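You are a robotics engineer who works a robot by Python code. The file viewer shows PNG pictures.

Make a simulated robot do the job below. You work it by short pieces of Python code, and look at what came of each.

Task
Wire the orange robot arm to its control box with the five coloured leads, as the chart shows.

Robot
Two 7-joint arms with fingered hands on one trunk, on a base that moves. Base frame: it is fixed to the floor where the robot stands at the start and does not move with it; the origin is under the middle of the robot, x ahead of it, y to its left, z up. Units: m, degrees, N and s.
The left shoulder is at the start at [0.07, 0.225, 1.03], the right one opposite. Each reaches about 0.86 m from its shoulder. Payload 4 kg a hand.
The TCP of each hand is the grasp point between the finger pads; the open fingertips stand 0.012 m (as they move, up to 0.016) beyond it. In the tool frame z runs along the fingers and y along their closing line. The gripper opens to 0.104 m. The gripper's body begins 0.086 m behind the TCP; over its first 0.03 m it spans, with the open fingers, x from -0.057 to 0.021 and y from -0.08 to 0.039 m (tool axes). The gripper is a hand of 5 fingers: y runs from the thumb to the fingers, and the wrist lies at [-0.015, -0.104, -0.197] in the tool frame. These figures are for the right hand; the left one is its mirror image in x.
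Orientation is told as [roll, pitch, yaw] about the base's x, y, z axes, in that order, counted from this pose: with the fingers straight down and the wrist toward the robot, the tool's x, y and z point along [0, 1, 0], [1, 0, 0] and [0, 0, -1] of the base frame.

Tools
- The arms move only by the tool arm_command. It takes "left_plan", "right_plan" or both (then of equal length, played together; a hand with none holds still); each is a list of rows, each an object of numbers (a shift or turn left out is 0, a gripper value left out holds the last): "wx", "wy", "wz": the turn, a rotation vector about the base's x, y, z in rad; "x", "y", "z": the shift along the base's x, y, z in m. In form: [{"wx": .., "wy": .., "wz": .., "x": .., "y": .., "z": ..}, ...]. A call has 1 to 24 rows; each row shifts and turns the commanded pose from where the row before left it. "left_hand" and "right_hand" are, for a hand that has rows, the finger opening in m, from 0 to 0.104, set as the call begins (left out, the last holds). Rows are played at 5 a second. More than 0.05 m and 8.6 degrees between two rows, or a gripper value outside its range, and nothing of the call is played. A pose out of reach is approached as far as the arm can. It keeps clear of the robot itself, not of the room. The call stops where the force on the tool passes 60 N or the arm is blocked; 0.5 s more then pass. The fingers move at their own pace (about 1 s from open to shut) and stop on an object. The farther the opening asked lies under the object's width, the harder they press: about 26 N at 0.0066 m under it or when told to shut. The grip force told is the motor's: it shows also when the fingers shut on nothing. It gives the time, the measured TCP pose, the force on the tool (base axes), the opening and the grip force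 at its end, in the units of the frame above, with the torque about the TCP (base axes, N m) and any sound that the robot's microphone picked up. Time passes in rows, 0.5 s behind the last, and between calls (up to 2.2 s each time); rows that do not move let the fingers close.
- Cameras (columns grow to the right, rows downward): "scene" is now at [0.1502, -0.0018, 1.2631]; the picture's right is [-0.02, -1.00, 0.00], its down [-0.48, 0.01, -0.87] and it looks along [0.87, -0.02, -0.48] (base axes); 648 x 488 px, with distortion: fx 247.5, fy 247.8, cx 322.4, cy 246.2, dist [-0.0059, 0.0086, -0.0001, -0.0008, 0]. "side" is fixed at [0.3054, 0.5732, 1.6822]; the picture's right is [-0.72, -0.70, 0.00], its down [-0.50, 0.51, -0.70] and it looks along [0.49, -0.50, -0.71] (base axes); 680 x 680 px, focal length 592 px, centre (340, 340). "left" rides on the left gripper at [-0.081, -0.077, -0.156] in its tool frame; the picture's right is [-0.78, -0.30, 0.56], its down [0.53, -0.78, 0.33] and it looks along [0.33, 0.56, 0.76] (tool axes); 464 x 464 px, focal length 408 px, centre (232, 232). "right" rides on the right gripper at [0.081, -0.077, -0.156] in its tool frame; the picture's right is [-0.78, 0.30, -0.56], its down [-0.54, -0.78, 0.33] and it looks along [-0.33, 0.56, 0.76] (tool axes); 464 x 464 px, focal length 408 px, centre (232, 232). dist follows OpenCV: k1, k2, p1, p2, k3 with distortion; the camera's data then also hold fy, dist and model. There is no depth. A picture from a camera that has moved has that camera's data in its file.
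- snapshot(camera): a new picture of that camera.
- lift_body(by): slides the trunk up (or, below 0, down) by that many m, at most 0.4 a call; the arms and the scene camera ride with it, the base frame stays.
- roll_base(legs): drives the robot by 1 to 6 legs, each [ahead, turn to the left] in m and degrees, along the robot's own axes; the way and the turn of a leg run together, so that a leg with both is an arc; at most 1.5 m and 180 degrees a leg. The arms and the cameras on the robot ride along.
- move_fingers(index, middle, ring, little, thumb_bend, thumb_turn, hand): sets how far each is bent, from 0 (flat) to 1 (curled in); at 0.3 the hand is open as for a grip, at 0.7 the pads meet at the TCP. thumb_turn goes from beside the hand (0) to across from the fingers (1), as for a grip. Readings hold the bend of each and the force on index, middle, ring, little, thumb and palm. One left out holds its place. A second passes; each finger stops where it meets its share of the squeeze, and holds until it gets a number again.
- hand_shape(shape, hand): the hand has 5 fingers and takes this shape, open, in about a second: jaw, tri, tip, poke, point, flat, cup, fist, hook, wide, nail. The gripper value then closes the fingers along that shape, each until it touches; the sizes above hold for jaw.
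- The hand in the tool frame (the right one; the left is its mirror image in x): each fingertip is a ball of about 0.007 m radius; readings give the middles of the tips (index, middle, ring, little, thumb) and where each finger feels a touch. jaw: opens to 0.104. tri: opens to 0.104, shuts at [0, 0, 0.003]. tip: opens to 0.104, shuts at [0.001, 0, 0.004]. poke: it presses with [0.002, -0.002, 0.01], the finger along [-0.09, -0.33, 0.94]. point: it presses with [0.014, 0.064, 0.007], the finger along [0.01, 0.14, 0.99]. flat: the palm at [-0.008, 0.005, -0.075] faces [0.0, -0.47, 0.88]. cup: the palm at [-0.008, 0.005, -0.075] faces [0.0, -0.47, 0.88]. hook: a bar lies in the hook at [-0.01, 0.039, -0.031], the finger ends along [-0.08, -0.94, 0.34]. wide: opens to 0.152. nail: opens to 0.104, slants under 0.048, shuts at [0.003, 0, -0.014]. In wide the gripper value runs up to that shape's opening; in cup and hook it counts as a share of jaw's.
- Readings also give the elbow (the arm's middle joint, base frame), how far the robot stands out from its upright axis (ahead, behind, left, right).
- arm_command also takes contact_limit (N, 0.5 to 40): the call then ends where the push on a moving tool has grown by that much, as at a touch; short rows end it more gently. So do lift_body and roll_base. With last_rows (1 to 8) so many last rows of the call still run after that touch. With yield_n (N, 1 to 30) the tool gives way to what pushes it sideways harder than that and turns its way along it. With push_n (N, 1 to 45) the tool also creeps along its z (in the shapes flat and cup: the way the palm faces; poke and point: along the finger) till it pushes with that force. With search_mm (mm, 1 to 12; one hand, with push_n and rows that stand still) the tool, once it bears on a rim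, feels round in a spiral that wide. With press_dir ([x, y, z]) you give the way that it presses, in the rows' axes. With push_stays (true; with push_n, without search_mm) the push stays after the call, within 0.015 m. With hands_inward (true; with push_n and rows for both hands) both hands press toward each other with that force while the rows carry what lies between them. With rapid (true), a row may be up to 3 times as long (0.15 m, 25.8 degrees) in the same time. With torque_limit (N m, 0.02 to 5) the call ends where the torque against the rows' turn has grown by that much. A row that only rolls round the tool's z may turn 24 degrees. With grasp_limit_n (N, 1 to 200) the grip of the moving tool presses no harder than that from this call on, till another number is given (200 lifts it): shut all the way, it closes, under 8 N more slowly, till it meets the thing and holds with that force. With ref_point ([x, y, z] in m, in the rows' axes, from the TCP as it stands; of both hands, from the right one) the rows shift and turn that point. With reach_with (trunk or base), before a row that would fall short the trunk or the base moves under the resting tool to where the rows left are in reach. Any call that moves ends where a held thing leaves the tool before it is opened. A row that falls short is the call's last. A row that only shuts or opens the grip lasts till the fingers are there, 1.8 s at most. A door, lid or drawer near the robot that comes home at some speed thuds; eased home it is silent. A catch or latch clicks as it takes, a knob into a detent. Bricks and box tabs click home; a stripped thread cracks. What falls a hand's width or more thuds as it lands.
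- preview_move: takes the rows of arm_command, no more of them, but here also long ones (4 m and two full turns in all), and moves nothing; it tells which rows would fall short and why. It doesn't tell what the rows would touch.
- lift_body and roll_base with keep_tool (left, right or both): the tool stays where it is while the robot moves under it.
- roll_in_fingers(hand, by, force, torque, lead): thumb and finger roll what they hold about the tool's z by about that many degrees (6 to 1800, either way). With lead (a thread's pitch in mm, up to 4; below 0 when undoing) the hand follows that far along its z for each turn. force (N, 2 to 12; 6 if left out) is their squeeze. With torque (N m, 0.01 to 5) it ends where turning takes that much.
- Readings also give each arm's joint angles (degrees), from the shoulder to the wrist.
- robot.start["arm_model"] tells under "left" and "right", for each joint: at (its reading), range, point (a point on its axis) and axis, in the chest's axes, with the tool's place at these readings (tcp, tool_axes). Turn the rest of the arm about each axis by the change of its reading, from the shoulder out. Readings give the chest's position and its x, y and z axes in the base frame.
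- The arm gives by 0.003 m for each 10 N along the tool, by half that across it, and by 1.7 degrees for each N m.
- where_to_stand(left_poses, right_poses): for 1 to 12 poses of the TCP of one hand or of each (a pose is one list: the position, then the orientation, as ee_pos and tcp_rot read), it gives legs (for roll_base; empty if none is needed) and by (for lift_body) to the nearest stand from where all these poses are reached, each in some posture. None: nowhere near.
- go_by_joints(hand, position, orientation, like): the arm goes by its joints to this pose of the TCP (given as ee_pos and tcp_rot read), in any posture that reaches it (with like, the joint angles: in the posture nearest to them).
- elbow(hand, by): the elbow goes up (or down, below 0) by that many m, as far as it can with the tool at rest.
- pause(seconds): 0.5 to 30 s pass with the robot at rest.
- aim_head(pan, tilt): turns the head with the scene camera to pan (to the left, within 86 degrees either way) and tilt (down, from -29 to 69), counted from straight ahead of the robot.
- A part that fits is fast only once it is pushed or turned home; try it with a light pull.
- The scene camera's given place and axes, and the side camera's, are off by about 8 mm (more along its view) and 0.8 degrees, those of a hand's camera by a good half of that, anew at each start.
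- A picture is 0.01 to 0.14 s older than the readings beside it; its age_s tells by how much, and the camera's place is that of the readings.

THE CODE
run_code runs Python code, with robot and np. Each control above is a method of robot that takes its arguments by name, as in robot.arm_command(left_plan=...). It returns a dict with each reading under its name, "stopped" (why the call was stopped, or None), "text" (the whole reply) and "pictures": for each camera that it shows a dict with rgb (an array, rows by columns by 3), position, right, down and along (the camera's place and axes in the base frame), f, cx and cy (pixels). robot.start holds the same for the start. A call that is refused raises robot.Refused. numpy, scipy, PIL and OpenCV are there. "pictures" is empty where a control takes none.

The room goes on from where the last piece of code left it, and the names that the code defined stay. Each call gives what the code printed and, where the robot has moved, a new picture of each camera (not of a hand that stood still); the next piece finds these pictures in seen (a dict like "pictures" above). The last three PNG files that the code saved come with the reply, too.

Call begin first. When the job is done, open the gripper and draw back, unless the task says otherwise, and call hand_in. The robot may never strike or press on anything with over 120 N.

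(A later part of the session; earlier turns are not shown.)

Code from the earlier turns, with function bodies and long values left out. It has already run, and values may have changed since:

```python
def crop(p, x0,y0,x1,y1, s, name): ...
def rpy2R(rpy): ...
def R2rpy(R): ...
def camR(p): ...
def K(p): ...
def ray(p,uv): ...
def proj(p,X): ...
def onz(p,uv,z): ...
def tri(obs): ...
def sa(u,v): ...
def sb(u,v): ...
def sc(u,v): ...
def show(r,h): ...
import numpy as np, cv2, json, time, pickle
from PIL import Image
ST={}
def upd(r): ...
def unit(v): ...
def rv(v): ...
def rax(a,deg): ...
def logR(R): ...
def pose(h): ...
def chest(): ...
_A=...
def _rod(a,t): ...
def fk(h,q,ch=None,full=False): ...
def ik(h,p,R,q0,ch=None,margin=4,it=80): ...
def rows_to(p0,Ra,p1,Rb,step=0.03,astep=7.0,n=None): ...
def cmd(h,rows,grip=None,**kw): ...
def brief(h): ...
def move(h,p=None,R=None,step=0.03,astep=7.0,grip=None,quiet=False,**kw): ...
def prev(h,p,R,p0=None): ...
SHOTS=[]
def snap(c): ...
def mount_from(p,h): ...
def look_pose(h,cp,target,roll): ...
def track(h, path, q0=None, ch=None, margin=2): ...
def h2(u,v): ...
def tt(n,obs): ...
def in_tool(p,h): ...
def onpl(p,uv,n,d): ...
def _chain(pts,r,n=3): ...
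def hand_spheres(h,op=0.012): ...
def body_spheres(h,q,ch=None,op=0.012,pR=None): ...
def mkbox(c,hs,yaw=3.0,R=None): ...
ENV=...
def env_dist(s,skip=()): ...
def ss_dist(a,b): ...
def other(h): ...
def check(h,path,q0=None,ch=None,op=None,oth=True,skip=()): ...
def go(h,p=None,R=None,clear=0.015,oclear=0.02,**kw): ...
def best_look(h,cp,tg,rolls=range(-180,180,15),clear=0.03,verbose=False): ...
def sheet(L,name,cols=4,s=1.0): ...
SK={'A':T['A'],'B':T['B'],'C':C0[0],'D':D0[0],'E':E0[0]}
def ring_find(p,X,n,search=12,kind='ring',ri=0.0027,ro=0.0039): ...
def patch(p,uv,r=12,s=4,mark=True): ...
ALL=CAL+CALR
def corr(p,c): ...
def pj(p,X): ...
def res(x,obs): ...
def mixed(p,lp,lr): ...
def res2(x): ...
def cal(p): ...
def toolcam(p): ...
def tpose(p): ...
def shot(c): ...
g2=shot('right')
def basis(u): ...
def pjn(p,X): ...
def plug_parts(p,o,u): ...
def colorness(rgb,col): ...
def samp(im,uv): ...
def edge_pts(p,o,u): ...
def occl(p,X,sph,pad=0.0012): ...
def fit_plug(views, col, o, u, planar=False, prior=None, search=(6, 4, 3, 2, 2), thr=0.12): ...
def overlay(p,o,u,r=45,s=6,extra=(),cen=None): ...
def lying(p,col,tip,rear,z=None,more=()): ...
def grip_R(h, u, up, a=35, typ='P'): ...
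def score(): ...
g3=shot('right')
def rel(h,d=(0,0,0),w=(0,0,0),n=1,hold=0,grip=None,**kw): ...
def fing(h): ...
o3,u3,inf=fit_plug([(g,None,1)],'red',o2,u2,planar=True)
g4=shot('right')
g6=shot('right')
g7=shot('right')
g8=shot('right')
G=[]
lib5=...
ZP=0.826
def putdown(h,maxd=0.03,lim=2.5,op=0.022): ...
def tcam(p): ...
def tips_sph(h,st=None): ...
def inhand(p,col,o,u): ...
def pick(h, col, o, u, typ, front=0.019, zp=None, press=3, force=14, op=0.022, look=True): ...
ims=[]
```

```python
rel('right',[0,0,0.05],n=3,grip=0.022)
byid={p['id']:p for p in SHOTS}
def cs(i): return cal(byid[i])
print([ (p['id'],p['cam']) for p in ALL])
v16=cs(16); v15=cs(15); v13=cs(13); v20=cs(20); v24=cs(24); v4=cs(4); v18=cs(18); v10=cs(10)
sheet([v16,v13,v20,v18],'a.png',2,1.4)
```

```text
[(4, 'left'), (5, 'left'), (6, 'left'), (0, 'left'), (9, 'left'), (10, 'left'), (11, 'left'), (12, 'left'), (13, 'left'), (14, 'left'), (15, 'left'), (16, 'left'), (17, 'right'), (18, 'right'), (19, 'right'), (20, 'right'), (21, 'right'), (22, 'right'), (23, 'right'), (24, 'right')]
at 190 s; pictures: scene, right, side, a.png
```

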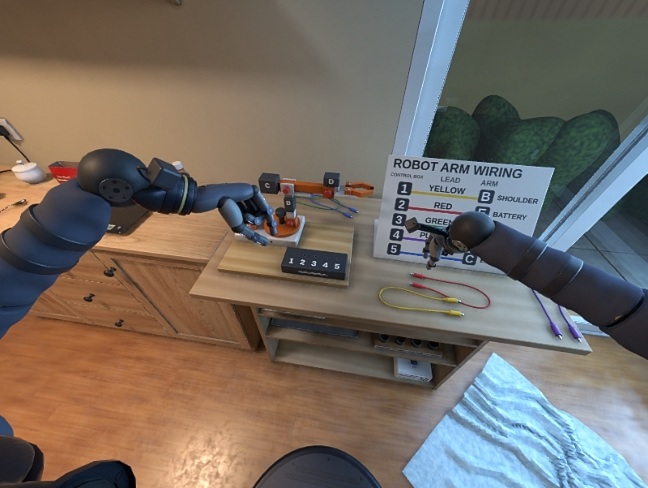

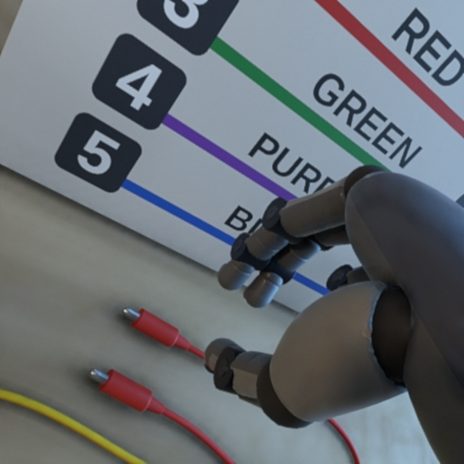

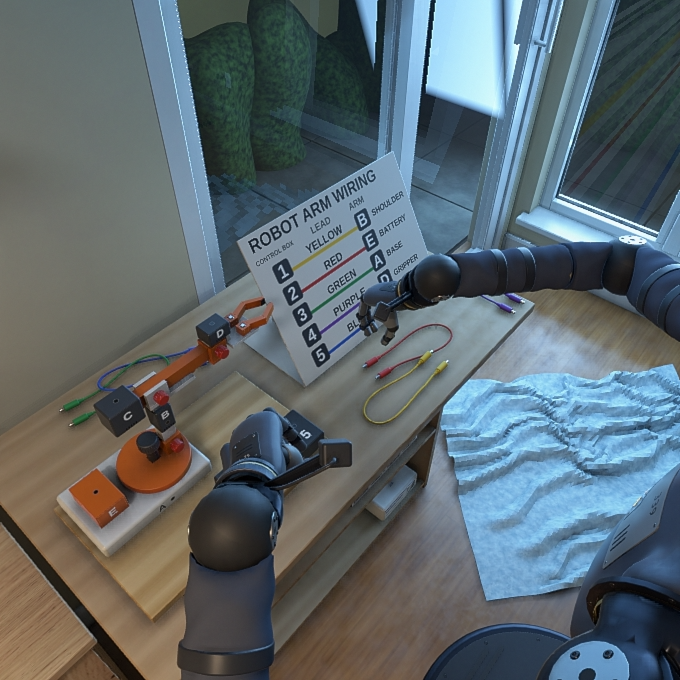

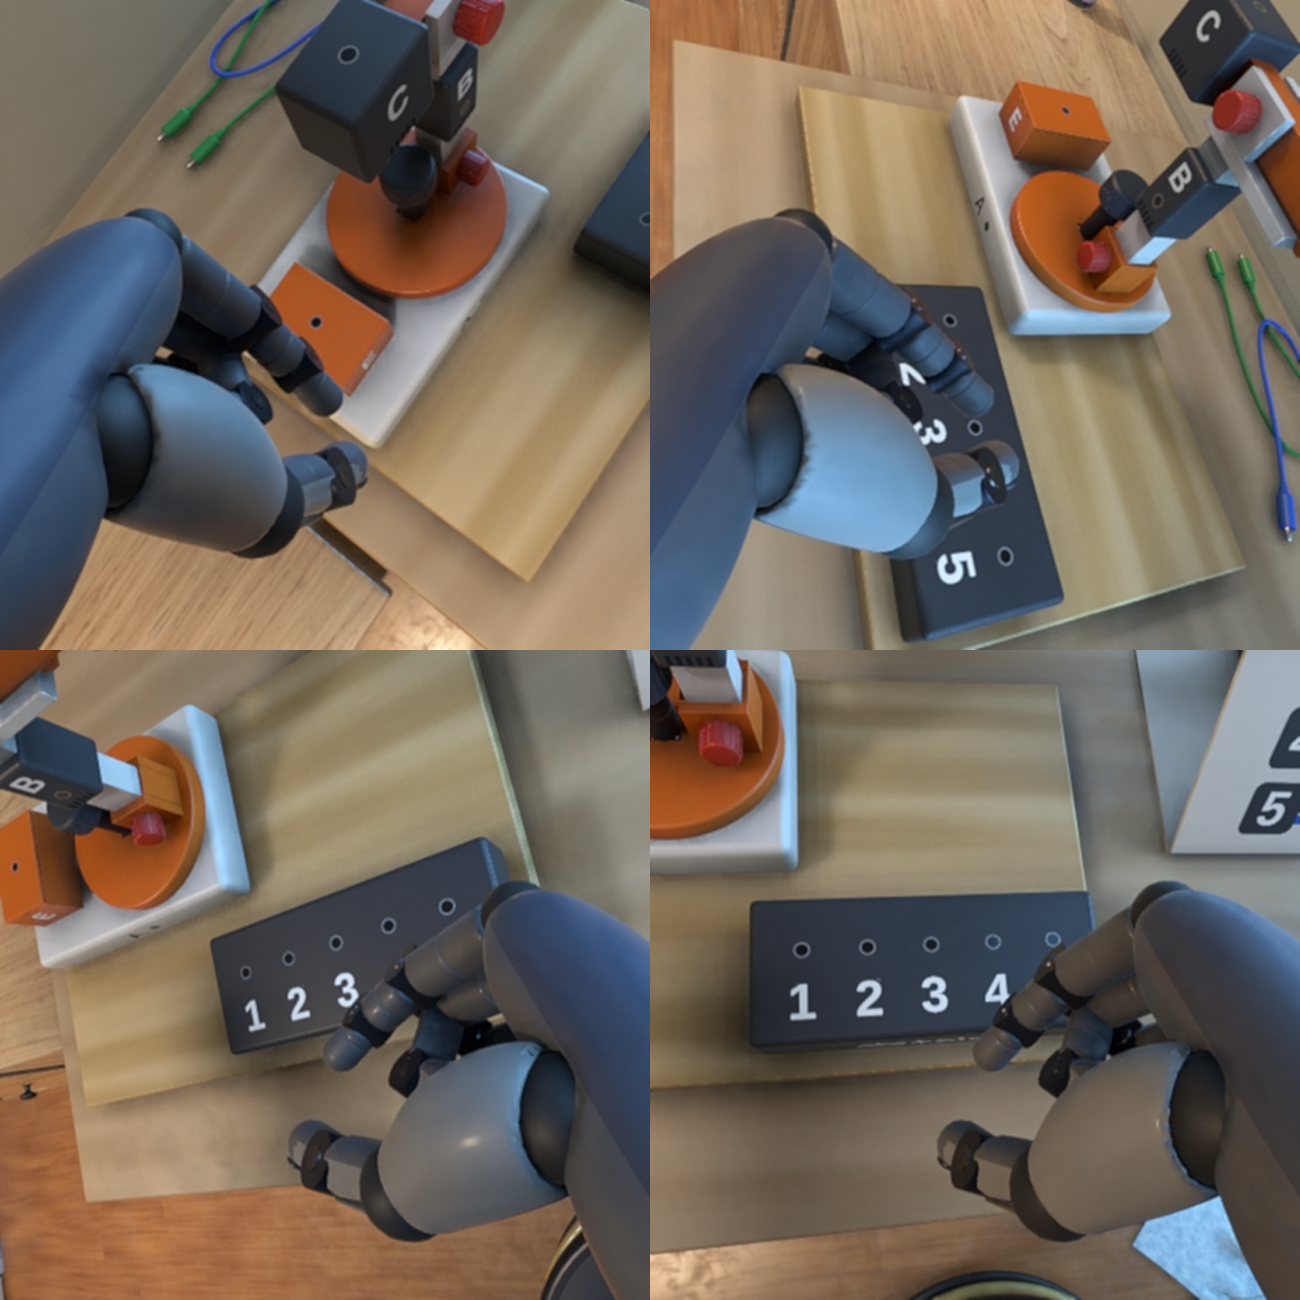

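```python
def q14(u,v): return ((u%650+0.5)/1.4-0.5,(v%650+0.5)/1.4-0.5)
def pr(n,obs): print(n,*tri(obs))
pr('table FL',[(v13,q14(674,41)),(v20,q14(86,1201))])
pr('board FL',[(v13,q14(800,87)),(v20,q14(88,1105)),(v16,q14(528,580))])
pr('board BR',[(v13,q14(1245,567)),(v18,q14(1057,686)),(v4,h2(778,262))])
pr('box BL',[(v13,q14(980,287)),(v20,q14(211,941)),(v18,q14(751,903))])
pr('box BR',[(v13,q14(1062,600)),(v20,q14(486,838)),(v18,q14(1088,891))])
pr('box FL',[(v20,q14(232,1053)),(v18,q14(751,1044))])
pr('base FR top',[(v13,q14(1016,318)),(v20,q14(226,888))])
pr('base BR top',[(v13,q14(1166,312)),(v20,q14(190,706))])
pr('batt FR',[(v13,q14(1032,138)),(v16,q14(391,323))])
pr('batt BR',[(v13,q14(1110,144)),(v16,q14(297,263))])
pr('chart corner',[(v18,q14(1170,853)),(cs(byid[g3['id']]['id']),(22,233))])
print('table edge',onz(v18,q14(650,1252),0.82),onz(v18,q14(940,1225),0.82),onz(v16,q14(480,648),0.82),onz(v16,q14(390,575),0.82))
print('board front',onz(v18,q14(650,1088),0.84),onz(v4,h2(831,722),0.84))
# cabinet corner
l5=cal(SHOTS[5]); 
pr('cab corner',[(v16,q14(391,592)),(l5,h2(212,868))])
for k in('left','right'): print(k,ST[k+'_ee_pos'])
```

```text
table FL [0.5944 0.5843 0.8191] [[0.0, -0.1], [0.1, 0.0]]
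board FL [0.6783 0.5413 0.8379] [[-0.1, 0.6], [-0.5, -0.1], [0.1, 0.2]]
board BR [0.9447 0.1796 0.8412] [[0.7, 0.1], [-0.1, 0.6], [-0.2, 0.1]]
box BL [0.7731 0.3568 0.8715] [[-0.6, 0.7], [-0.8, -0.1], [0.1, -0.4]]
box BR [0.7843 0.1804 0.87  ] [[0.2, 1.1], [-1.3, -0.9], [-0.1, 1.1]]
box FL [0.7018 0.3518 0.8718] [[0.0, 0.1], [-0.0, -0.1]]
base FR top [0.8067 0.3486 0.8557] [[1.0, -1.7], [1.9, 0.6]]
base BR top [0.9385 0.359  0.8566] [[-0.5, 0.8], [-1.1, -0.4]]
batt FR [0.8266 0.474  0.8944] [[-0.8, -0.2], [-0.5, -0.9]]
batt BR [0.8951 0.4797 0.9004] [[-0.1, -0.0], [-0.0, -0.1]]
chart corner [0.8335 0.1052 0.8254] [[-0.0, 0.1], [0.0, -0.1]]
table edge [0.6049 0.4056 0.82  ] [0.6107 0.26   0.82  ] [0.6741 0.5925 0.82  ] [0.7406 0.597  0.82  ]
board front [0.6845 0.4067 0.84  ] [0.6995 0.1655 0.84  ]
cab corner [0.733  0.61   0.7965] [[0.0, 0.8], [0.7, -0.6]]
left [0.6011, 0.3196, 1.0797]
right [0.7888, -0.0401, 0.894]
at 190 s; pictures: none, as the robot has not moved
```

```python
lib6=r'''
YAW=3.45
def cornerbox(c,dx,dy,z0,z1,yaw=YAW):
    # c is the front left corner
    R=rax([0,0,1],yaw); cen=np.array([c[0],c[1],0])+R@np.array([dx/2,-dy/2,0]); cen[2]=(z0+z1)/2
    return (cen,np.array([dx/2,dy/2,(z1-z0)/2]),R)
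ENV['table']=cornerbox((0.5944,0.5843),0.56,1.0,0.785,0.820)
ENV['shelf']=cornerbox((0.69,0.50),0.45,0.83,0.0,0.79)
ENV['cab']=cornerbox((0.665,1.8),0.5,1.195,0.0,0.799)
ENV['board']=cornerbox((0.6775,0.542),0.246,0.378,0.82,0.840)
ENV['box']=cornerbox((0.701,0.353),0.073,0.178,0.84,0.8742)
ENV['base']=cornerbox((0.791,0.548),0.134,0.202,0.84,0.868)
ENV['batt']=cornerbox((0.823,0.524),0.07,0.05,0.868,0.9033)
ENV['chart']=mkbox((0.916,-0.10,0.955),(0.006,0.215,0.155),R=rax([0,0,1],3.5)@rax([0,1,0],28.5))
def hand_spheres(h,op=0.012,shape=None):
    shape=shape or ST[h+'_shape']
    d=(max(op,0.005)-0.012)/2
    if shape=='tri':
        s=_chain([(0.015,0.025,-0.076),(0.012,0.025+0.5*d,-0.029),(0.0105,0.021+0.85*d,-0.010),(0.0088,0.0135+d,0.004)],0.0075,4)
        m=_chain([(-0.006,0.03,-0.077),(-0.008,0.027+0.5*d,-0.029),(-0.0085,0.021+0.85*d,-0.010),(-0.009,0.0135+d,0.004)],0.0075,3)
    else:
        s=_chain([(0.015,0.025,-0.076),(0.009,0.025+0.5*d,-0.029),(0.004,0.021+0.85*d,-0.010),(0.001,0.0135+d,0.004)],0.0075,4)
        m=_chain([(-0.006,0.03,-0.077),(-0.008,0.03,-0.026),(-0.009,0,-0.027),(-0.009,-0.004,-0.047)],0.0085,3)
    s+=_chain([(0.005,-0.038-0.3*d,-0.045),(0,-0.025-0.75*d,-0.014),(0,-0.0135-d,0.003)],0.0075,4)
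    s+=_chain([(0.01,-0.032,-0.096),(0.005,-0.038-0.3*d,-0.055)],0.014,3)+m
    s+=_chain([(-0.026,0.03,-0.077),(-0.026,0.028,-0.031),(-0.025,0,-0.034),(-0.025,-0.007,-0.055)],0.0085,3)
    s+=_chain([(-0.043,0.024,-0.077),(-0.041,0.022,-0.041),(-0.039,0,-0.045),(-0.036,-0.008,-0.061)],0.0085,3)
    for x in(0.005,-0.015,-0.037): s+=_chain([(x,0.012,-0.083),(x*0.6-0.006,-0.045,-0.115)],0.019,3)
    s+=[[-0.015,-0.064,-0.142,0.038],[-0.015,-0.082,-0.168,0.038],[-0.015,-0.104,-0.197,0.046]]
    s+=_chain([(0.02,-0.083,-0.168),(0.07,-0.088,-0.17)],0.013,3)+[[0.089,-0.086,-0.165,0.024]]
    s=np.array(s)
    if h=='left': s[:,0]*=-1
    return s
def chest_at(x,y,hd,z): return (np.array([x,y,z],float),rax([0,0,1],hd))
def vert_R(h,phi,a=0):
    # plug pointing down, hand behind it, tool z at azimuth phi
    return grip_R(h,[0,0,-1],-np.array([np.cos(np.radians(phi)),np.sin(np.radians(phi)),0]),a,'P')
def hand_clear(h,p,R,op=0.005,shape='tri',skip=()):
    s=hand_spheres(h,op,shape); s[:,:3]=s[:,:3]@R.T+p; d=env_dist(s,skip); return round(d[0],4),d[1]
def ik_all(h,p,R,ch=None,n=12,seed=0):
    rng=np.random.default_rng(seed);A=_A[h];out=[]
    for i in range(n):
        q0=np.array(ST[h+'_joint angles']) if i==0 else np.r_[rng.uniform([0,0,-90,40],[100,70,20,130]),rng.uniform(A['rg'][4:,0],A['rg'][4:,1])]
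        q,e=ik(h,p,R,q0,ch,margin=6)
        if e<0.001: out.append(q)
    return out
'''
open('lib6.py','w').write(lib6); exec(lib6)
upd(robot.hand_shape(shape='tri',hand='left')); cmd('left',[{}]*6,0.022); show(ST,'left')
oy,uy,inf=lying(g2,'yellow',h2(276,770),h2(147,734)); print(oy,uy)
Rp=grip_R('left',uy,[0,0,1],0,'P'); pp=oy-uy*0.015+[0,0,0.006]
for phi in(0,10,20,30):
    Ri=vert_R('left',phi,5); pi=SK['1']+[0,0,0.0155]-Ri@np.array([0,-0.002,0.006])
    print(phi,R2rpy(Ri).round(0),hand_clear('left',pi,Ri),hand_clear('left',pi,Ri,skip=('box',)))
Ri=vert_R('left',15,5); pi=SK['1']+[0,0,0.0155]-Ri@np.array([0,-0.002,0.006])
for base in [(0.155,0.13,3,1.18),(0.155,0.13,3,1.10),(0.155,0.13,-10,1.12),(0.155,0.13,-10,1.18)]:
    ch=chest_at(*base); q0,e=ik('left',pp+[0,0,0.1],Rp,ST['left_joint angles'],ch)
    c1=check('left',[(pp+[0,0,0.01],Rp)],q0,ch,oth=False); c2=check('left',[(pp+[0,0,0.13],Rp),(pi+[0,-0.15,0.13],vert_R('left',-15,45)),(pi+[0,0,0.12],Ri),(pi+[0,0,0.01],Ri)],c1['q'],ch,oth=False)
    print(base,round(e,4),c1,c2)
```

```text
left stop None open 0.0228 gf 0.0 tri bend [0.62, 0.62, 0.95, 0.96, 0.62, 1.0] ff [0.0, 0.0, 0.1, 0.0, 0.1, 0.0]
   tips [[-0.0082, 0.0178, 0.0039], [0.0096, 0.0165, 0.0027], [0.025, -0.0066, -0.0548], [0.0365, -0.0075, -0.0625], [-0.0003, -0.0196, 0.0028]]
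[ 0.6831 -0.1262  0.826 ] [ 0.0619 -0.9981  0.    ]
0 [ 85.   0. -90.] (-0.0011, 'box:8') (0.0103, 'table:75')
10 [ 85.   0. -80.] (-0.0011, 'box:8') (0.0241, 'table:75')
20 [ 85.   0. -70.] (-0.0011, 'box:8') (0.0322, 'table:75')
30 [ 85.   0. -60.] (-0.0011, 'box:8') (0.0331, 'board:8')
(0.155, 0.13, 3, 1.18) 0.1567 {'ik': np.float64(0.1545), 'env': -0.0142, 'what': 'table:12', 'other': 9, 'q': array([  80.,  -21., -111.,   56.,   55.,  -78.,  100.])} {'ik': np.float64(0.1232), 'env': 0.0089, 'what': 'box:8', 'other': 9, 'q': array([ 44.,  53., -80., 110., -51., -36.,  24.])}
(0.155, 0.13, 3, 1.1) 0.1468 {'ik': np.float64(0.1293), 'env': -0.0098, 'what': 'table:12', 'other': 9, 'q': array([  87.,  -21., -102.,   59.,   58.,  -84.,   96.])} {'ik': np.float64(0.1181), 'env': 0.0089, 'what': 'box:8', 'other': 9, 'q': array([ 63.,  58., -92., 120., -34., -41.,  19.])}
(0.155, 0.13, -10, 1.12) 0.0001 {'ik': np.float64(0.0), 'env': 0.0105, 'what': 'table:35', 'other': 9, 'q': array([ 68., -11., -77.,  70.,  27., -96.,  86.])} {'ik': np.float64(0.0002), 'env': 0.0089, 'what': 'box:8', 'other': 9, 'q': array([ 43.,  74., -78., 126., -45., -45.,  26.])}
(0.155, 0.13, -10, 1.18) 0.0 {'ik': np.float64(0.0), 'env': 0.0105, 'what': 'table:35', 'other': 9, 'q': array([ 61., -12., -78.,  65.,  20., -91.,  85.])} {'ik': np.float64(0.0003), 'env': 0.0089, 'what': 'box:8', 'other': 9, 'q': array([ 39.,  69., -82., 118., -57., -47.,  35.])}
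at 193 s; pictures: scene, left, side
```

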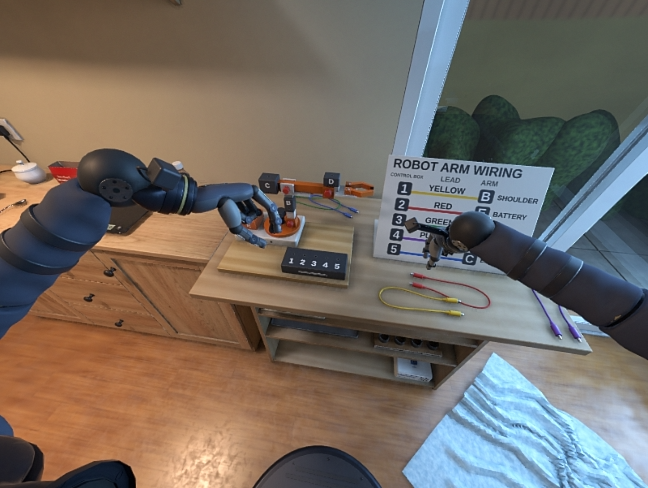

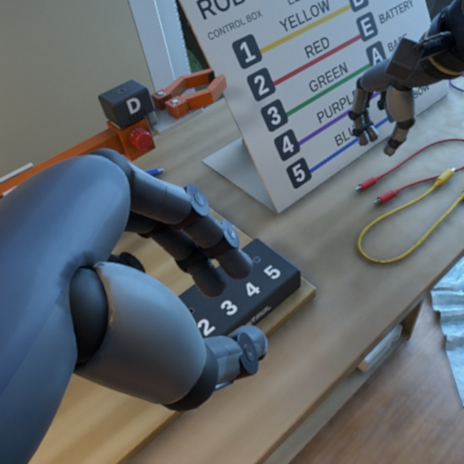

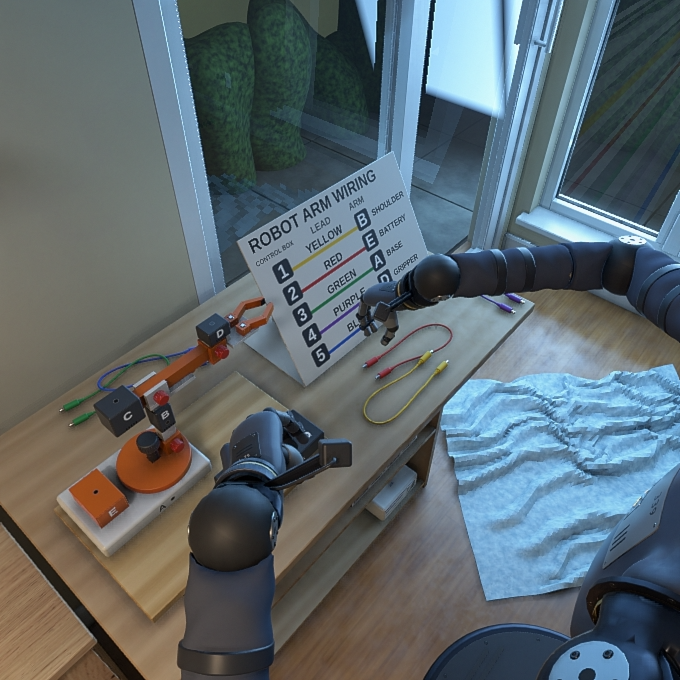

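```python
go('right',[0.66,-0.22,1.02],rpy2R([10,-15,10]),quiet=True)
go('right',[0.64,-0.25,1.08],rpy2R([10,-20,10]),quiet=True)
upd(robot.roll_base(legs=[[0,-17]])); print(ST['robot x, y, heading'],ST['stopped'])
upd(robot.lift_body(by=-0.03)); upd(robot.aim_head(pan=18,tilt=48))
print(check('left',[(pp+[0,0.1,0.12],Rp),(pp+[0,0,0.03],Rp)]))
print(prev('left',pp+[0,0,0.03],Rp))
go('left',pp+[0,0.1,0.12],Rp,quiet=True); go('left',pp+[0,0,0.03],Rp)
```

```text
[0.1563, 0.1273, -13.8] None
{'ik': np.float64(0.0001), 'env': 0.0305, 'what': 'table:35', 'other': 0.148, 'q': array([ 66.,  -6., -76.,  74.,  25., -98.,  87.])}
every row is in reach
left fingertips at the last pose, as now bent (base frame): [[0.701, -0.118, 0.857], [0.7, -0.102, 0.858], [0.674, -0.087, 0.916], [0.672, -0.076, 0.923], [0.663, -0.113, 0.858]]
left pos [0.6827, -0.1122, 0.8621] rot [0.1, 0.1, 3.6] F [-0.4, 0.1, 0.2] open 0.0228 gf 0.1 q [74.7, -5.1, -87.0, 73.6, 37.4, -93.2, 94.6] stop None
   err mm 1.1 deg 0.1
at 204 s; pictures: scene, right, left, side
```

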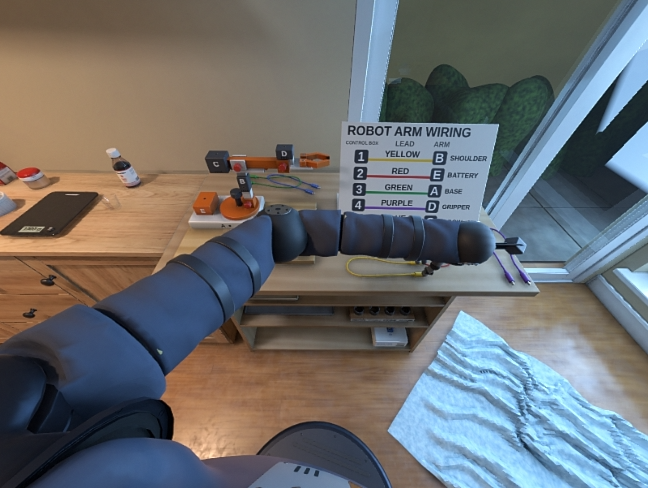

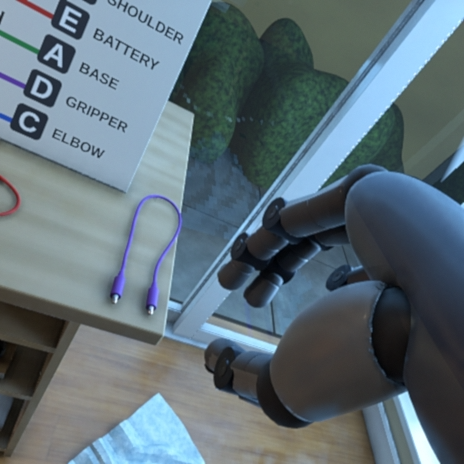

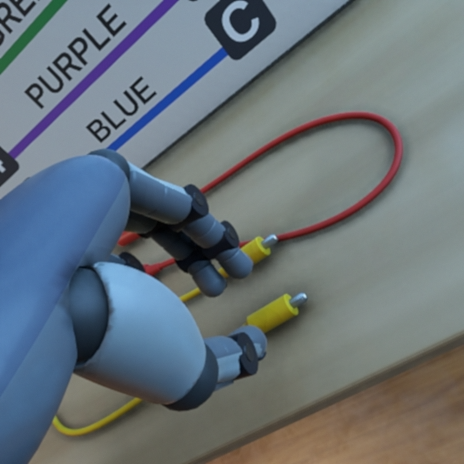

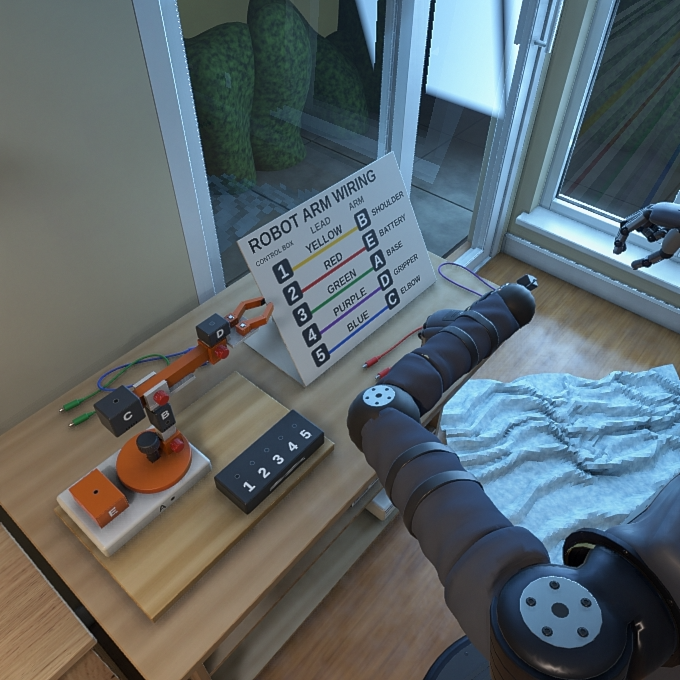

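```python
def pick(h,col,o,u,typ,front=0.0145,zp=None,press=4,force=5,lift=0.012):
    zp=ZP if zp is None else zp
    upd(robot.pause(seconds=0.5)); g=shot(h)
    t,R=tpose(g); sp=tips_sph(h); sp[:,:3]=sp[:,:3]@R.T+t
    o3,u3,inf=fit_plug([(g,sp,1)],col,[o[0],o[1],zp],u,planar=True); print('plug',o3,u3,inf['n'],inf['rms'])
    if inf['rms']>0.9 or inf['n'][0]<25 or np.linalg.norm(o3[:2]-o[:2])>0.008:
        Image.fromarray(overlay(g,o3,u3,60,5)).save('a.png'); raise RuntimeError('poor fit')
    Rg=grip_R(h,u3,[0,0,1],0,typ); d=(o3-u3*front)-(t+Rg@np.array([0,-0.001,0.006]))
    rel(h,[d[0],d[1],0],logR(Rg@R.T),n=2)
    rel(h,[0,0,d[2]+0.005],n=3,hold=1)
    r=rel(h,[0,0,-0.009],n=10,contact_limit=3); brief(h)
    if not r['stopped']: print('no touch yet')
    cmd(h,[{}]*5,push_n=press); fing(h)
    cmd(h,[{}]*6,0.0,grasp_limit_n=force,push_n=press); fing(h)
    r=rel(h,[0,0,lift],n=3,hold=1); brief(h); fing(h)
    g2=shot(h)
    s=1 if (h=='right')==(typ=='P') else -1
    oo,uu,inf,q=inhand(g2,col,np.array([s*front,-0.002,0.006]),np.array([s,0,0.]))
    print('in hand',oo,uu,inf['n'],inf['rms'])
    sheet([overlay(g,o3,u3,50,5),overlay(q,oo,uu,50,5)],'a.png',2)
    if r['stopped']: raise RuntimeError('lost')
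    return oo,uu
oo,uu=pick('left','yellow',oy,uy,'P')
```

```text
plug [ 0.684  -0.1263  0.826 ] [ 0.0576 -0.9983  0.    ] [64] 0.26
left pos [0.6852, -0.1122, 0.8331] rot [0.1, -0.5, 3.5] F [-0.4, -0.5, 1.7] open 0.0225 gf 0.1 q [72.7, -5.6, -89.8, 71.2, 35.8, -90.0, 96.0] stop stopped in row 9 (left hand): the force on the tool changed by as much as was asked; the commanded pose now lies on the row's line, as far along as the tool got
  left open 0.0225 gf 0.1 ff [0.0, 0.6, 0.0, 0.0, 4.6, 0.1] F [-0.46, -0.09, 3.24] tips [-0.0082, 0.0178, 0.0039] [-0.0003, -0.0196, 0.0028] ['left_touch: [-, [0.0083, 0.0353, 0.0018], -, -, [-0.0034, -0.0216, 0.0116]]']
  left open 0.0062 gf 5.0 ff [1.6, 2.8, 0.1, 0.0, 8.5, 0.0] F [-1.3, -0.05, 3.97] tips [-0.0083, 0.0127, 0.0036] [-0.0001, -0.0102, 0.0035] ['left_touch: [[-0.0086, 0.0059, 0.0044], [0.0064, 0.0047, 0.0042], -, -, [-0.0014, -0.0095, 0.0081]]']
left pos [0.6841, -0.1122, 0.843] rot [0.1, -0.4, 3.4] F [0.5, -0.6, 0.2] open 0.0057 gf 4.9 q [73.4, -5.3, -88.8, 72.2, 36.2, -91.1, 95.5] stop None
  left open 0.0057 gf 4.9 ff [2.0, 2.8, 0.0, 0.0, 4.2, 0.0] F [-1.3, -0.05, 3.97] tips [-0.0083, 0.0127, 0.0036] [-0.0001, -0.0102, 0.0035] ['left_touch: [[-0.0089, 0.0052, 0.0049], [0.0089, 0.0044, 0.0053], -, -, [0.0001, -0.006, 0.0057]]']
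in hand [-0.0145 -0.0003  0.0033] [-0.9958  0.0606 -0.0683] [53] 0.47
at 213 s; pictures: scene, left, side, a.png
```

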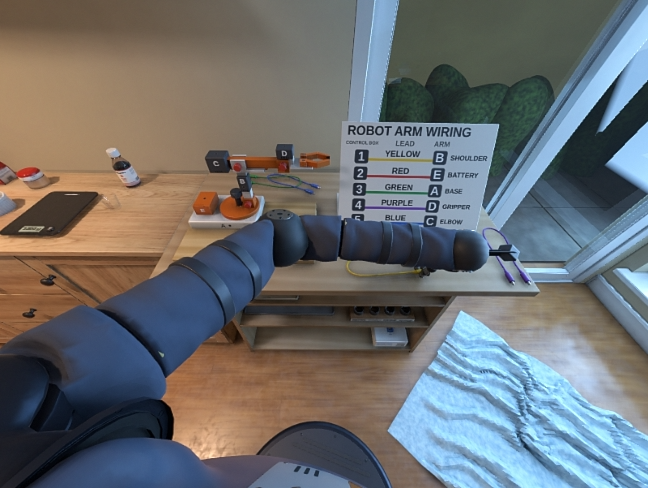

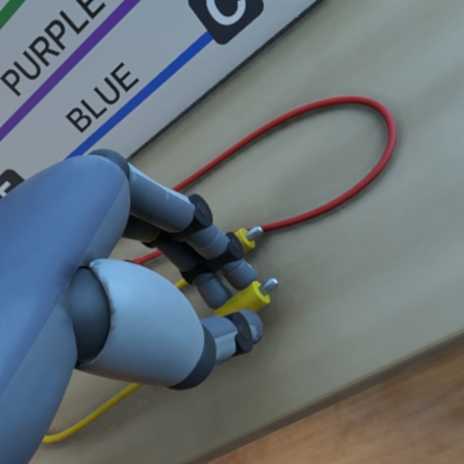

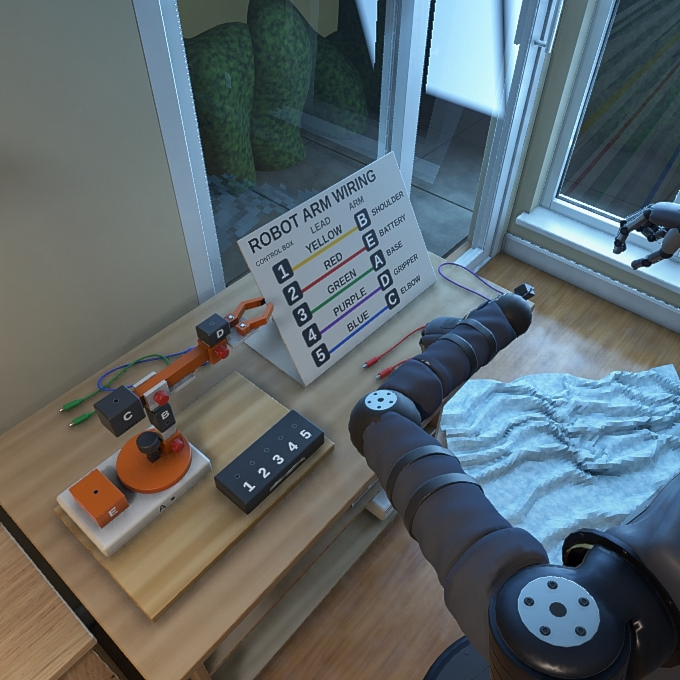

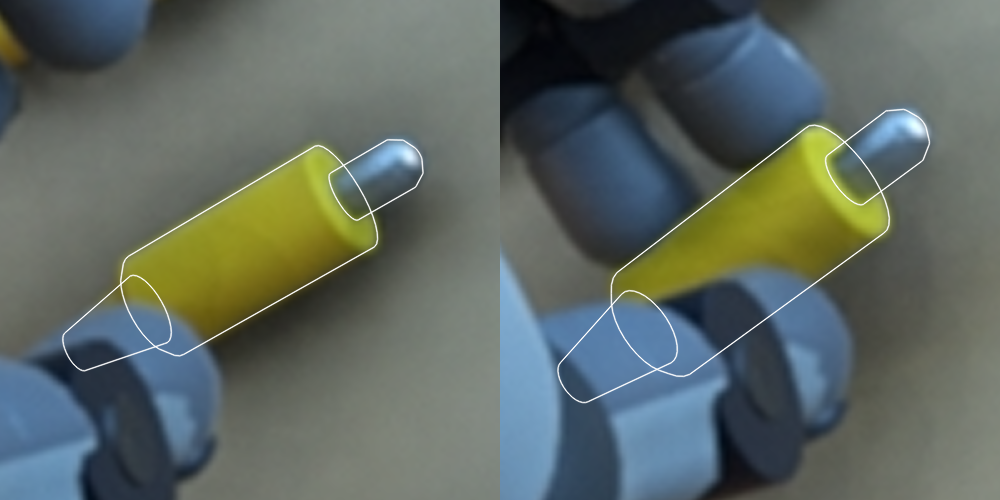

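```python
Ri=vert_R('left',10,0)
p,R=pose('left')
def slerp(Ra,Rb,t): return rv(logR(Rb@Ra.T)*t)@Ra
print(check('left',[(p+[0,0,0.08],R),(np.array([0.70,0.02,0.98]),slerp(R,Ri,0.5)),(np.array([0.73,0.16,0.98]),Ri)]))
go('left',p+[0,0.01,0.08],R,clear=0.005,quiet=True,step=0.015)
go('left',[0.70,0.02,0.98],slerp(R,Ri,0.5),step=0.015,astep=5); fing('left')
m1=snap('side')
go('left',[0.73,0.14,0.98],Ri,step=0.015,astep=5); fing('left')
crop(m1,300,250,520,470,3,'a.png'); crop(snap('side'),250,250,520,520,3,'b.png')
```

```text
{'ik': np.float64(0.0001), 'env': 0.0515, 'what': 'table:12', 'other': 0.147, 'q': array([ 105.,   37., -144.,  130.,  -27.,  -85.,   42.])}
left pos [0.6836, -0.1094, 0.8617] rot [0.1, -0.4, 3.4] F [-0.8, 0.0, -0.3] open 0.0 gf 3.9 q [74.6, -4.6, -86.9, 74.1, 36.8, -93.4, 94.7] stop stopped in row 3 (left hand): the held thing left the tool; the commanded pose is now the measured one
   err mm 61.7 deg 0.0
Traceback (most recent call last):
  File "code39", line 6, in <module>
    go('left',p+[0,0.01,0.08],R,clear=0.005,quiet=True,step=0.015)
    ~~^^^^^^^^^^^^^^^^^^^^^^^^^^^^^^^^^^^^^^^^^^^^^^^^^^^^^^^^^^^^
RuntimeError: move fell short
at 214 s; pictures: scene, left, side
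```

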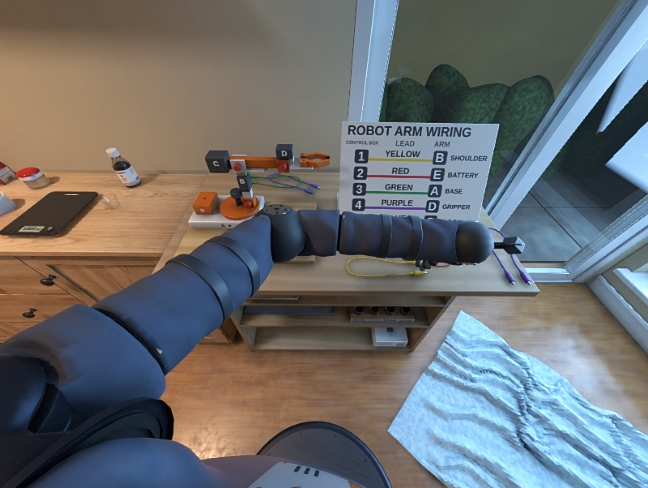

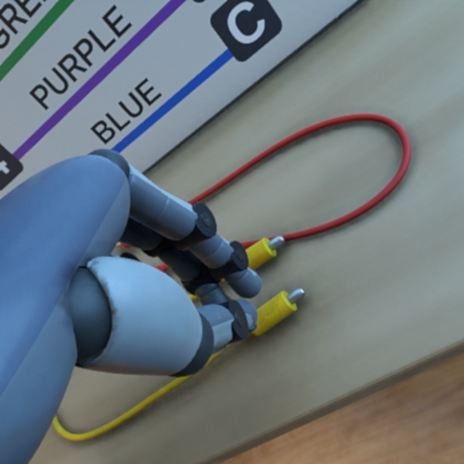

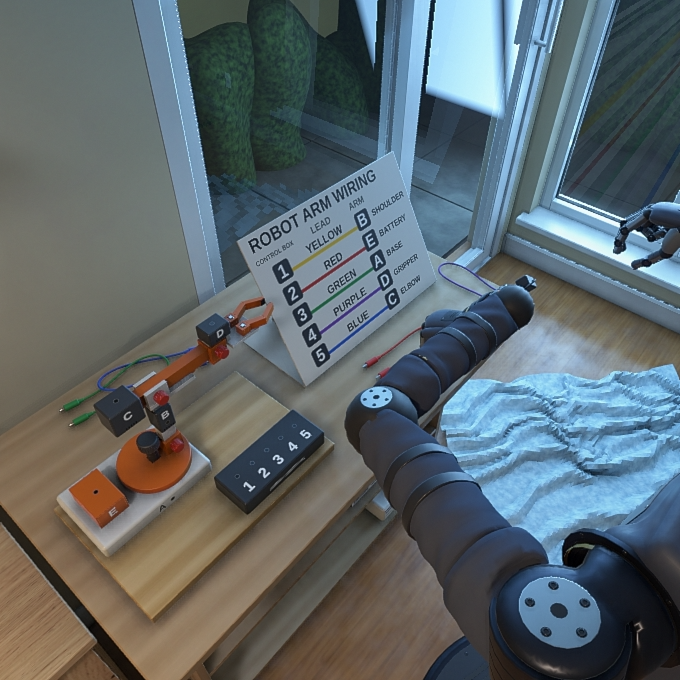

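```python
cmd('left',[{}]*5,0.022)
def locate(h,col,o,u,zp=None,search=(10,6,4,3,2,2)):
    zp=ZP if zp is None else zp
    upd(robot.pause(seconds=0.5)); g=shot(h)
    t,R=tpose(g); sp=tips_sph(h); sp[:,:3]=sp[:,:3]@R.T+t
    o3,u3,inf=fit_plug([(g,sp,1)],col,[o[0],o[1],zp],u,planar=True,search=search); print('plug',o3,u3,inf['n'],inf['rms'])
    if inf['rms']>0.9 or inf['n'][0]<25:
        Image.fromarray(overlay(g,o3,u3,60,5)).save('a.png'); raise RuntimeError('poor fit')
    return g,o3,u3
g,o3,u3=locate('left','yellow',oy,uy)
t,R=tpose(g); d=(o3-u3*0.013)-(t+R@np.array([0,-0.001,0.006]))
rel('left',[d[0],d[1],0],n=1); rel('left',[0,0,d[2]+0.004],n=3,hold=1)
rel('left',[0,0,-0.008],n=10,contact_limit=2); brief('left')
rel('left',[0,0,0.0007]); cmd('left',[{}]*6,0.0,grasp_limit_n=2.5); fing('left')
rel('left',[-0.021,-0.012,0.0],n=6,hold=1); brief('left'); fing('left')
cmd('left',[{}]*4,0.022); rel('left',[0,0,0.03],n=2)
upd(robot.hand_shape(shape='nail',hand='left')); cmd('left',[{}]*6,0.022); show(ST,'left')
```

```text
plug [ 0.6881 -0.1237  0.826 ] [ 0.1507 -0.9886  0.    ] [65] 0.21
left pos [0.689, -0.1105, 0.8335] rot [0.1, -0.5, 3.4] F [-0.6, -0.3, 0.3] open 0.0218 gf 0.0 q [71.8, -5.3, -88.3, 71.0, 34.4, -90.2, 94.7] stop stopped in row 9 (left hand): the force on the tool changed by as much as was asked; the commanded pose now lies on the row's line, as far along as the tool got
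  left open 0.0038 gf 2.6 ff [1.9, 1.5, 0.0, 0.1, 2.9, 0.1] F [0.11, 0.19, 0.91] tips [-0.0087, 0.0091, 0.0053] [0.0003, -0.0121, 0.0033] ['left_touch: [[-0.0092, 0.0037, 0.0064], [0.0075, 0.0037, 0.0061], -, -, [0.0004, -0.0075, 0.0075]]']
left pos [0.6693, -0.1251, 0.8327] rot [0.1, -0.4, 3.4] F [1.4, 0.1, 3.1] open 0.0038 gf 2.7 q [71.2, -7.6, -88.3, 71.5, 33.8, -92.3, 96.4] stop None
  left open 0.0038 gf 2.7 ff [1.9, 2.2, 0.0, 0.1, 3.3, 0.0] F [0.11, 0.19, 0.91] tips [-0.0087, 0.0091, 0.0053] [0.0003, -0.0121, 0.0033] ['left_touch: [[-0.0087, 0.004, 0.0062], [0.0084, 0.0037, 0.0058], -, -, [0.0002, -0.0073, 0.0057]]']
  left stop None open 0.0228 gf 0.0 nail bend [0.72, 0.93, 0.95, 0.96, 0.5, 1.0] ff [0.0, 0.0, 0.0, 0.1, 0.1, 0.0]
   tips [[-0.0027, 0.0192, -0.0147], [0.0089, -0.0045, -0.0467], [0.0242, -0.0072, -0.0549], [0.0358, -0.0082, -0.062], [-0.0023, -0.0186, -0.0151]]
at 231 s; pictures: scene, left, side
```

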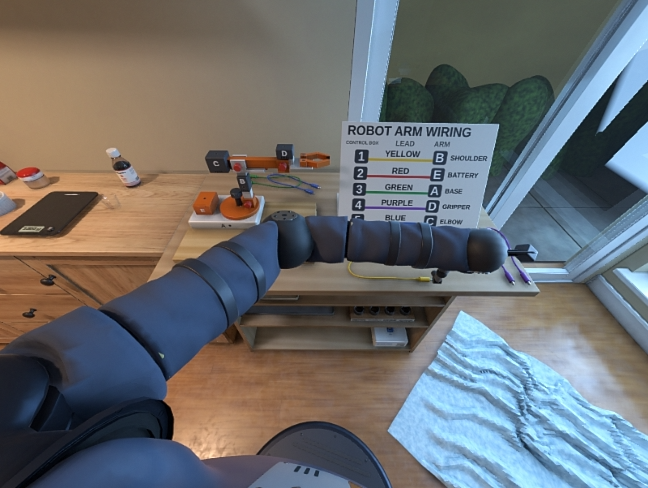

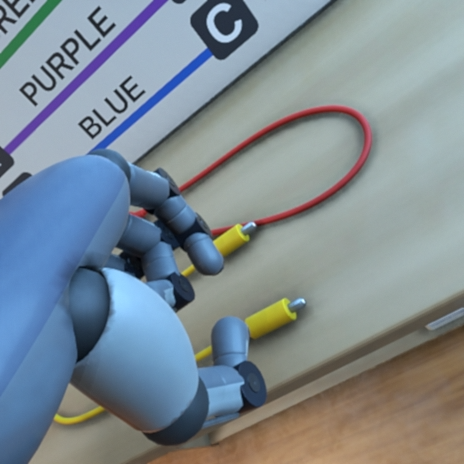

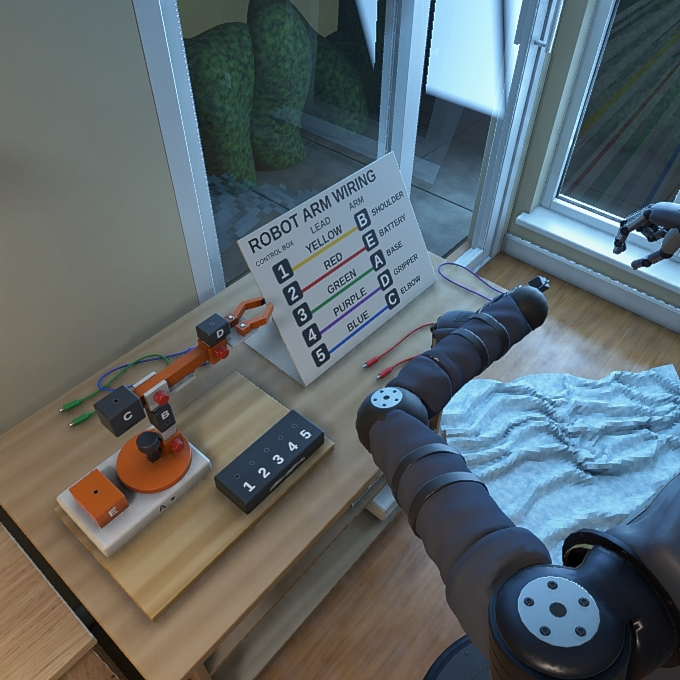

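```python
_tips_sph=tips_sph
def tips_sph(h,st=None):
    st=ST if st is None else st
    if st[h+'_shape']!='nail': return _tips_sph(h,st)
    t=np.array(st[h+'_fingertips']); sg=1 if h=='right' else -1
    out=_chain([t[0],t[0]+[0.002*sg,0.018,-0.003],t[0]+[0.006*sg,0.034,-0.023]],0.0072,5)
    out+=_chain([t[4],t[4]+[0,-0.023,-0.006],[0.005*sg,-0.045,-0.055]],0.008,6)
    out+=_chain([(0.01*sg,-0.032,-0.096),(0.005*sg,-0.042,-0.06)],0.015,4)
    return np.array(out)
def npick(h,col,o3,u3,g,typ,back=0.015,press=3,force=5,lift=0.012,a=0):
    t,R=tpose(g); s=1 if (h=='right')==(typ=='P') else -1; sg=1 if h=='right' else -1
    Rg=grip_R(h,u3,[0,0,1],a,typ); tp=np.array(ST[h+'_fingertips']); c=np.array([0.0026*sg,(tp[0,1]+tp[4,1])/2,-0.012])
    d=(o3-u3*back)-(t+Rg@c)
    rel(h,[d[0],d[1],0],logR(Rg@R.T),n=max(2,int(np.degrees(np.linalg.norm(logR(Rg@R.T)))/6)+1))
    rel(h,[0,0,d[2]+0.005],n=3,hold=1)
    r=rel(h,[0,0,-0.010],n=11,contact_limit=3); brief(h)
    if not r['stopped']: print('no touch yet')
    cmd(h,[{}]*5,push_n=press,press_dir=[0,0,-1]); fing(h)
    cmd(h,[{}]*6,0.0,grasp_limit_n=force,push_n=press,press_dir=[0,0,-1]); fing(h)
    r=rel(h,[0,0,lift],n=3,hold=1); brief(h); fing(h)
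    return r
g,o3,u3=locate('left','yellow',o3+[-0.02,-0.014,0],[0.05,-1,0])
npick('left','yellow',o3,u3,g,'P')
G=[shot('left')]
upd(robot.pause(seconds=5)); fing('left'); G.append(shot('left'))
sheet([patch(x,(235,310),60,5,False) for x in G],'a.png',2)
```

```text
plug [ 0.6687 -0.1346  0.826 ] [ 0.0088 -1.      0.    ] [68] 0.23
left pos [0.6699, -0.1184, 0.8131] rot [-0.1, -0.5, 0.9] F [-1.4, -0.2, 2.3] open 0.0223 gf 0.1 q [69.4, -5.9, -89.6, 72.3, 32.3, -89.2, 95.2] stop stopped in row 11 (left hand): the force on the tool changed by as much as was asked; the commanded pose now lies on the row's line, as far along as the tool got
  left open 0.0221 gf 0.0 ff [2.6, 0.0, 0.0, 0.0, 0.0, 0.1] F [0.5, -0.61, 2.57] tips [-0.0019, 0.0177, -0.0138] [-0.0023, -0.0186, -0.0151] ['left_touch: [[-0.0063, 0.0134, -0.0067], -, -, -, -]']
  left open 0.0086 gf 5.0 ff [6.3, 0.1, 0.0, 0.1, 3.5, 0.0] F [0.94, -0.22, 3.02] tips [-0.0045, 0.0105, -0.0143] [-0.0026, -0.0131, -0.0163] ['left_touch: [[-0.0049, 0.0083, -0.0114], -, -, -, [-0.0025, -0.0068, -0.0147]]']
left pos [0.6685, -0.1173, 0.8222] rot [-0.1, -0.4, 0.9] F [-0.3, -0.3, -0.1] open 0.0078 gf 4.9 q [70.0, -5.7, -88.7, 73.2, 32.7, -90.3, 94.7] stop None
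  left open 0.0078 gf 4.9 ff [3.3, 0.0, 0.0, 0.0, 3.2, 0.1] F [0.94, -0.22, 3.02] tips [-0.005, 0.0097, -0.0144] [-0.0026, -0.0131, -0.0163] ['left_touch: [[-0.0033, 0.0051, -0.0139], -, -, -, [-0.0031, -0.006, -0.0148]]']
  left open 0.0077 gf 4.8 ff [3.8, 0.1, 0.0, 0.0, 3.8, 0.0] F [0.14, 0.03, -0.13] tips [-0.0041, 0.0089, -0.0133] [-0.0026, -0.0131, -0.0163] ['left_touch: [[-0.0039, 0.0044, -0.0139], -, -, -, [-0.0039, -0.0069, -0.0153]]']
at 245 s; pictures: scene, left, side, a.png
```

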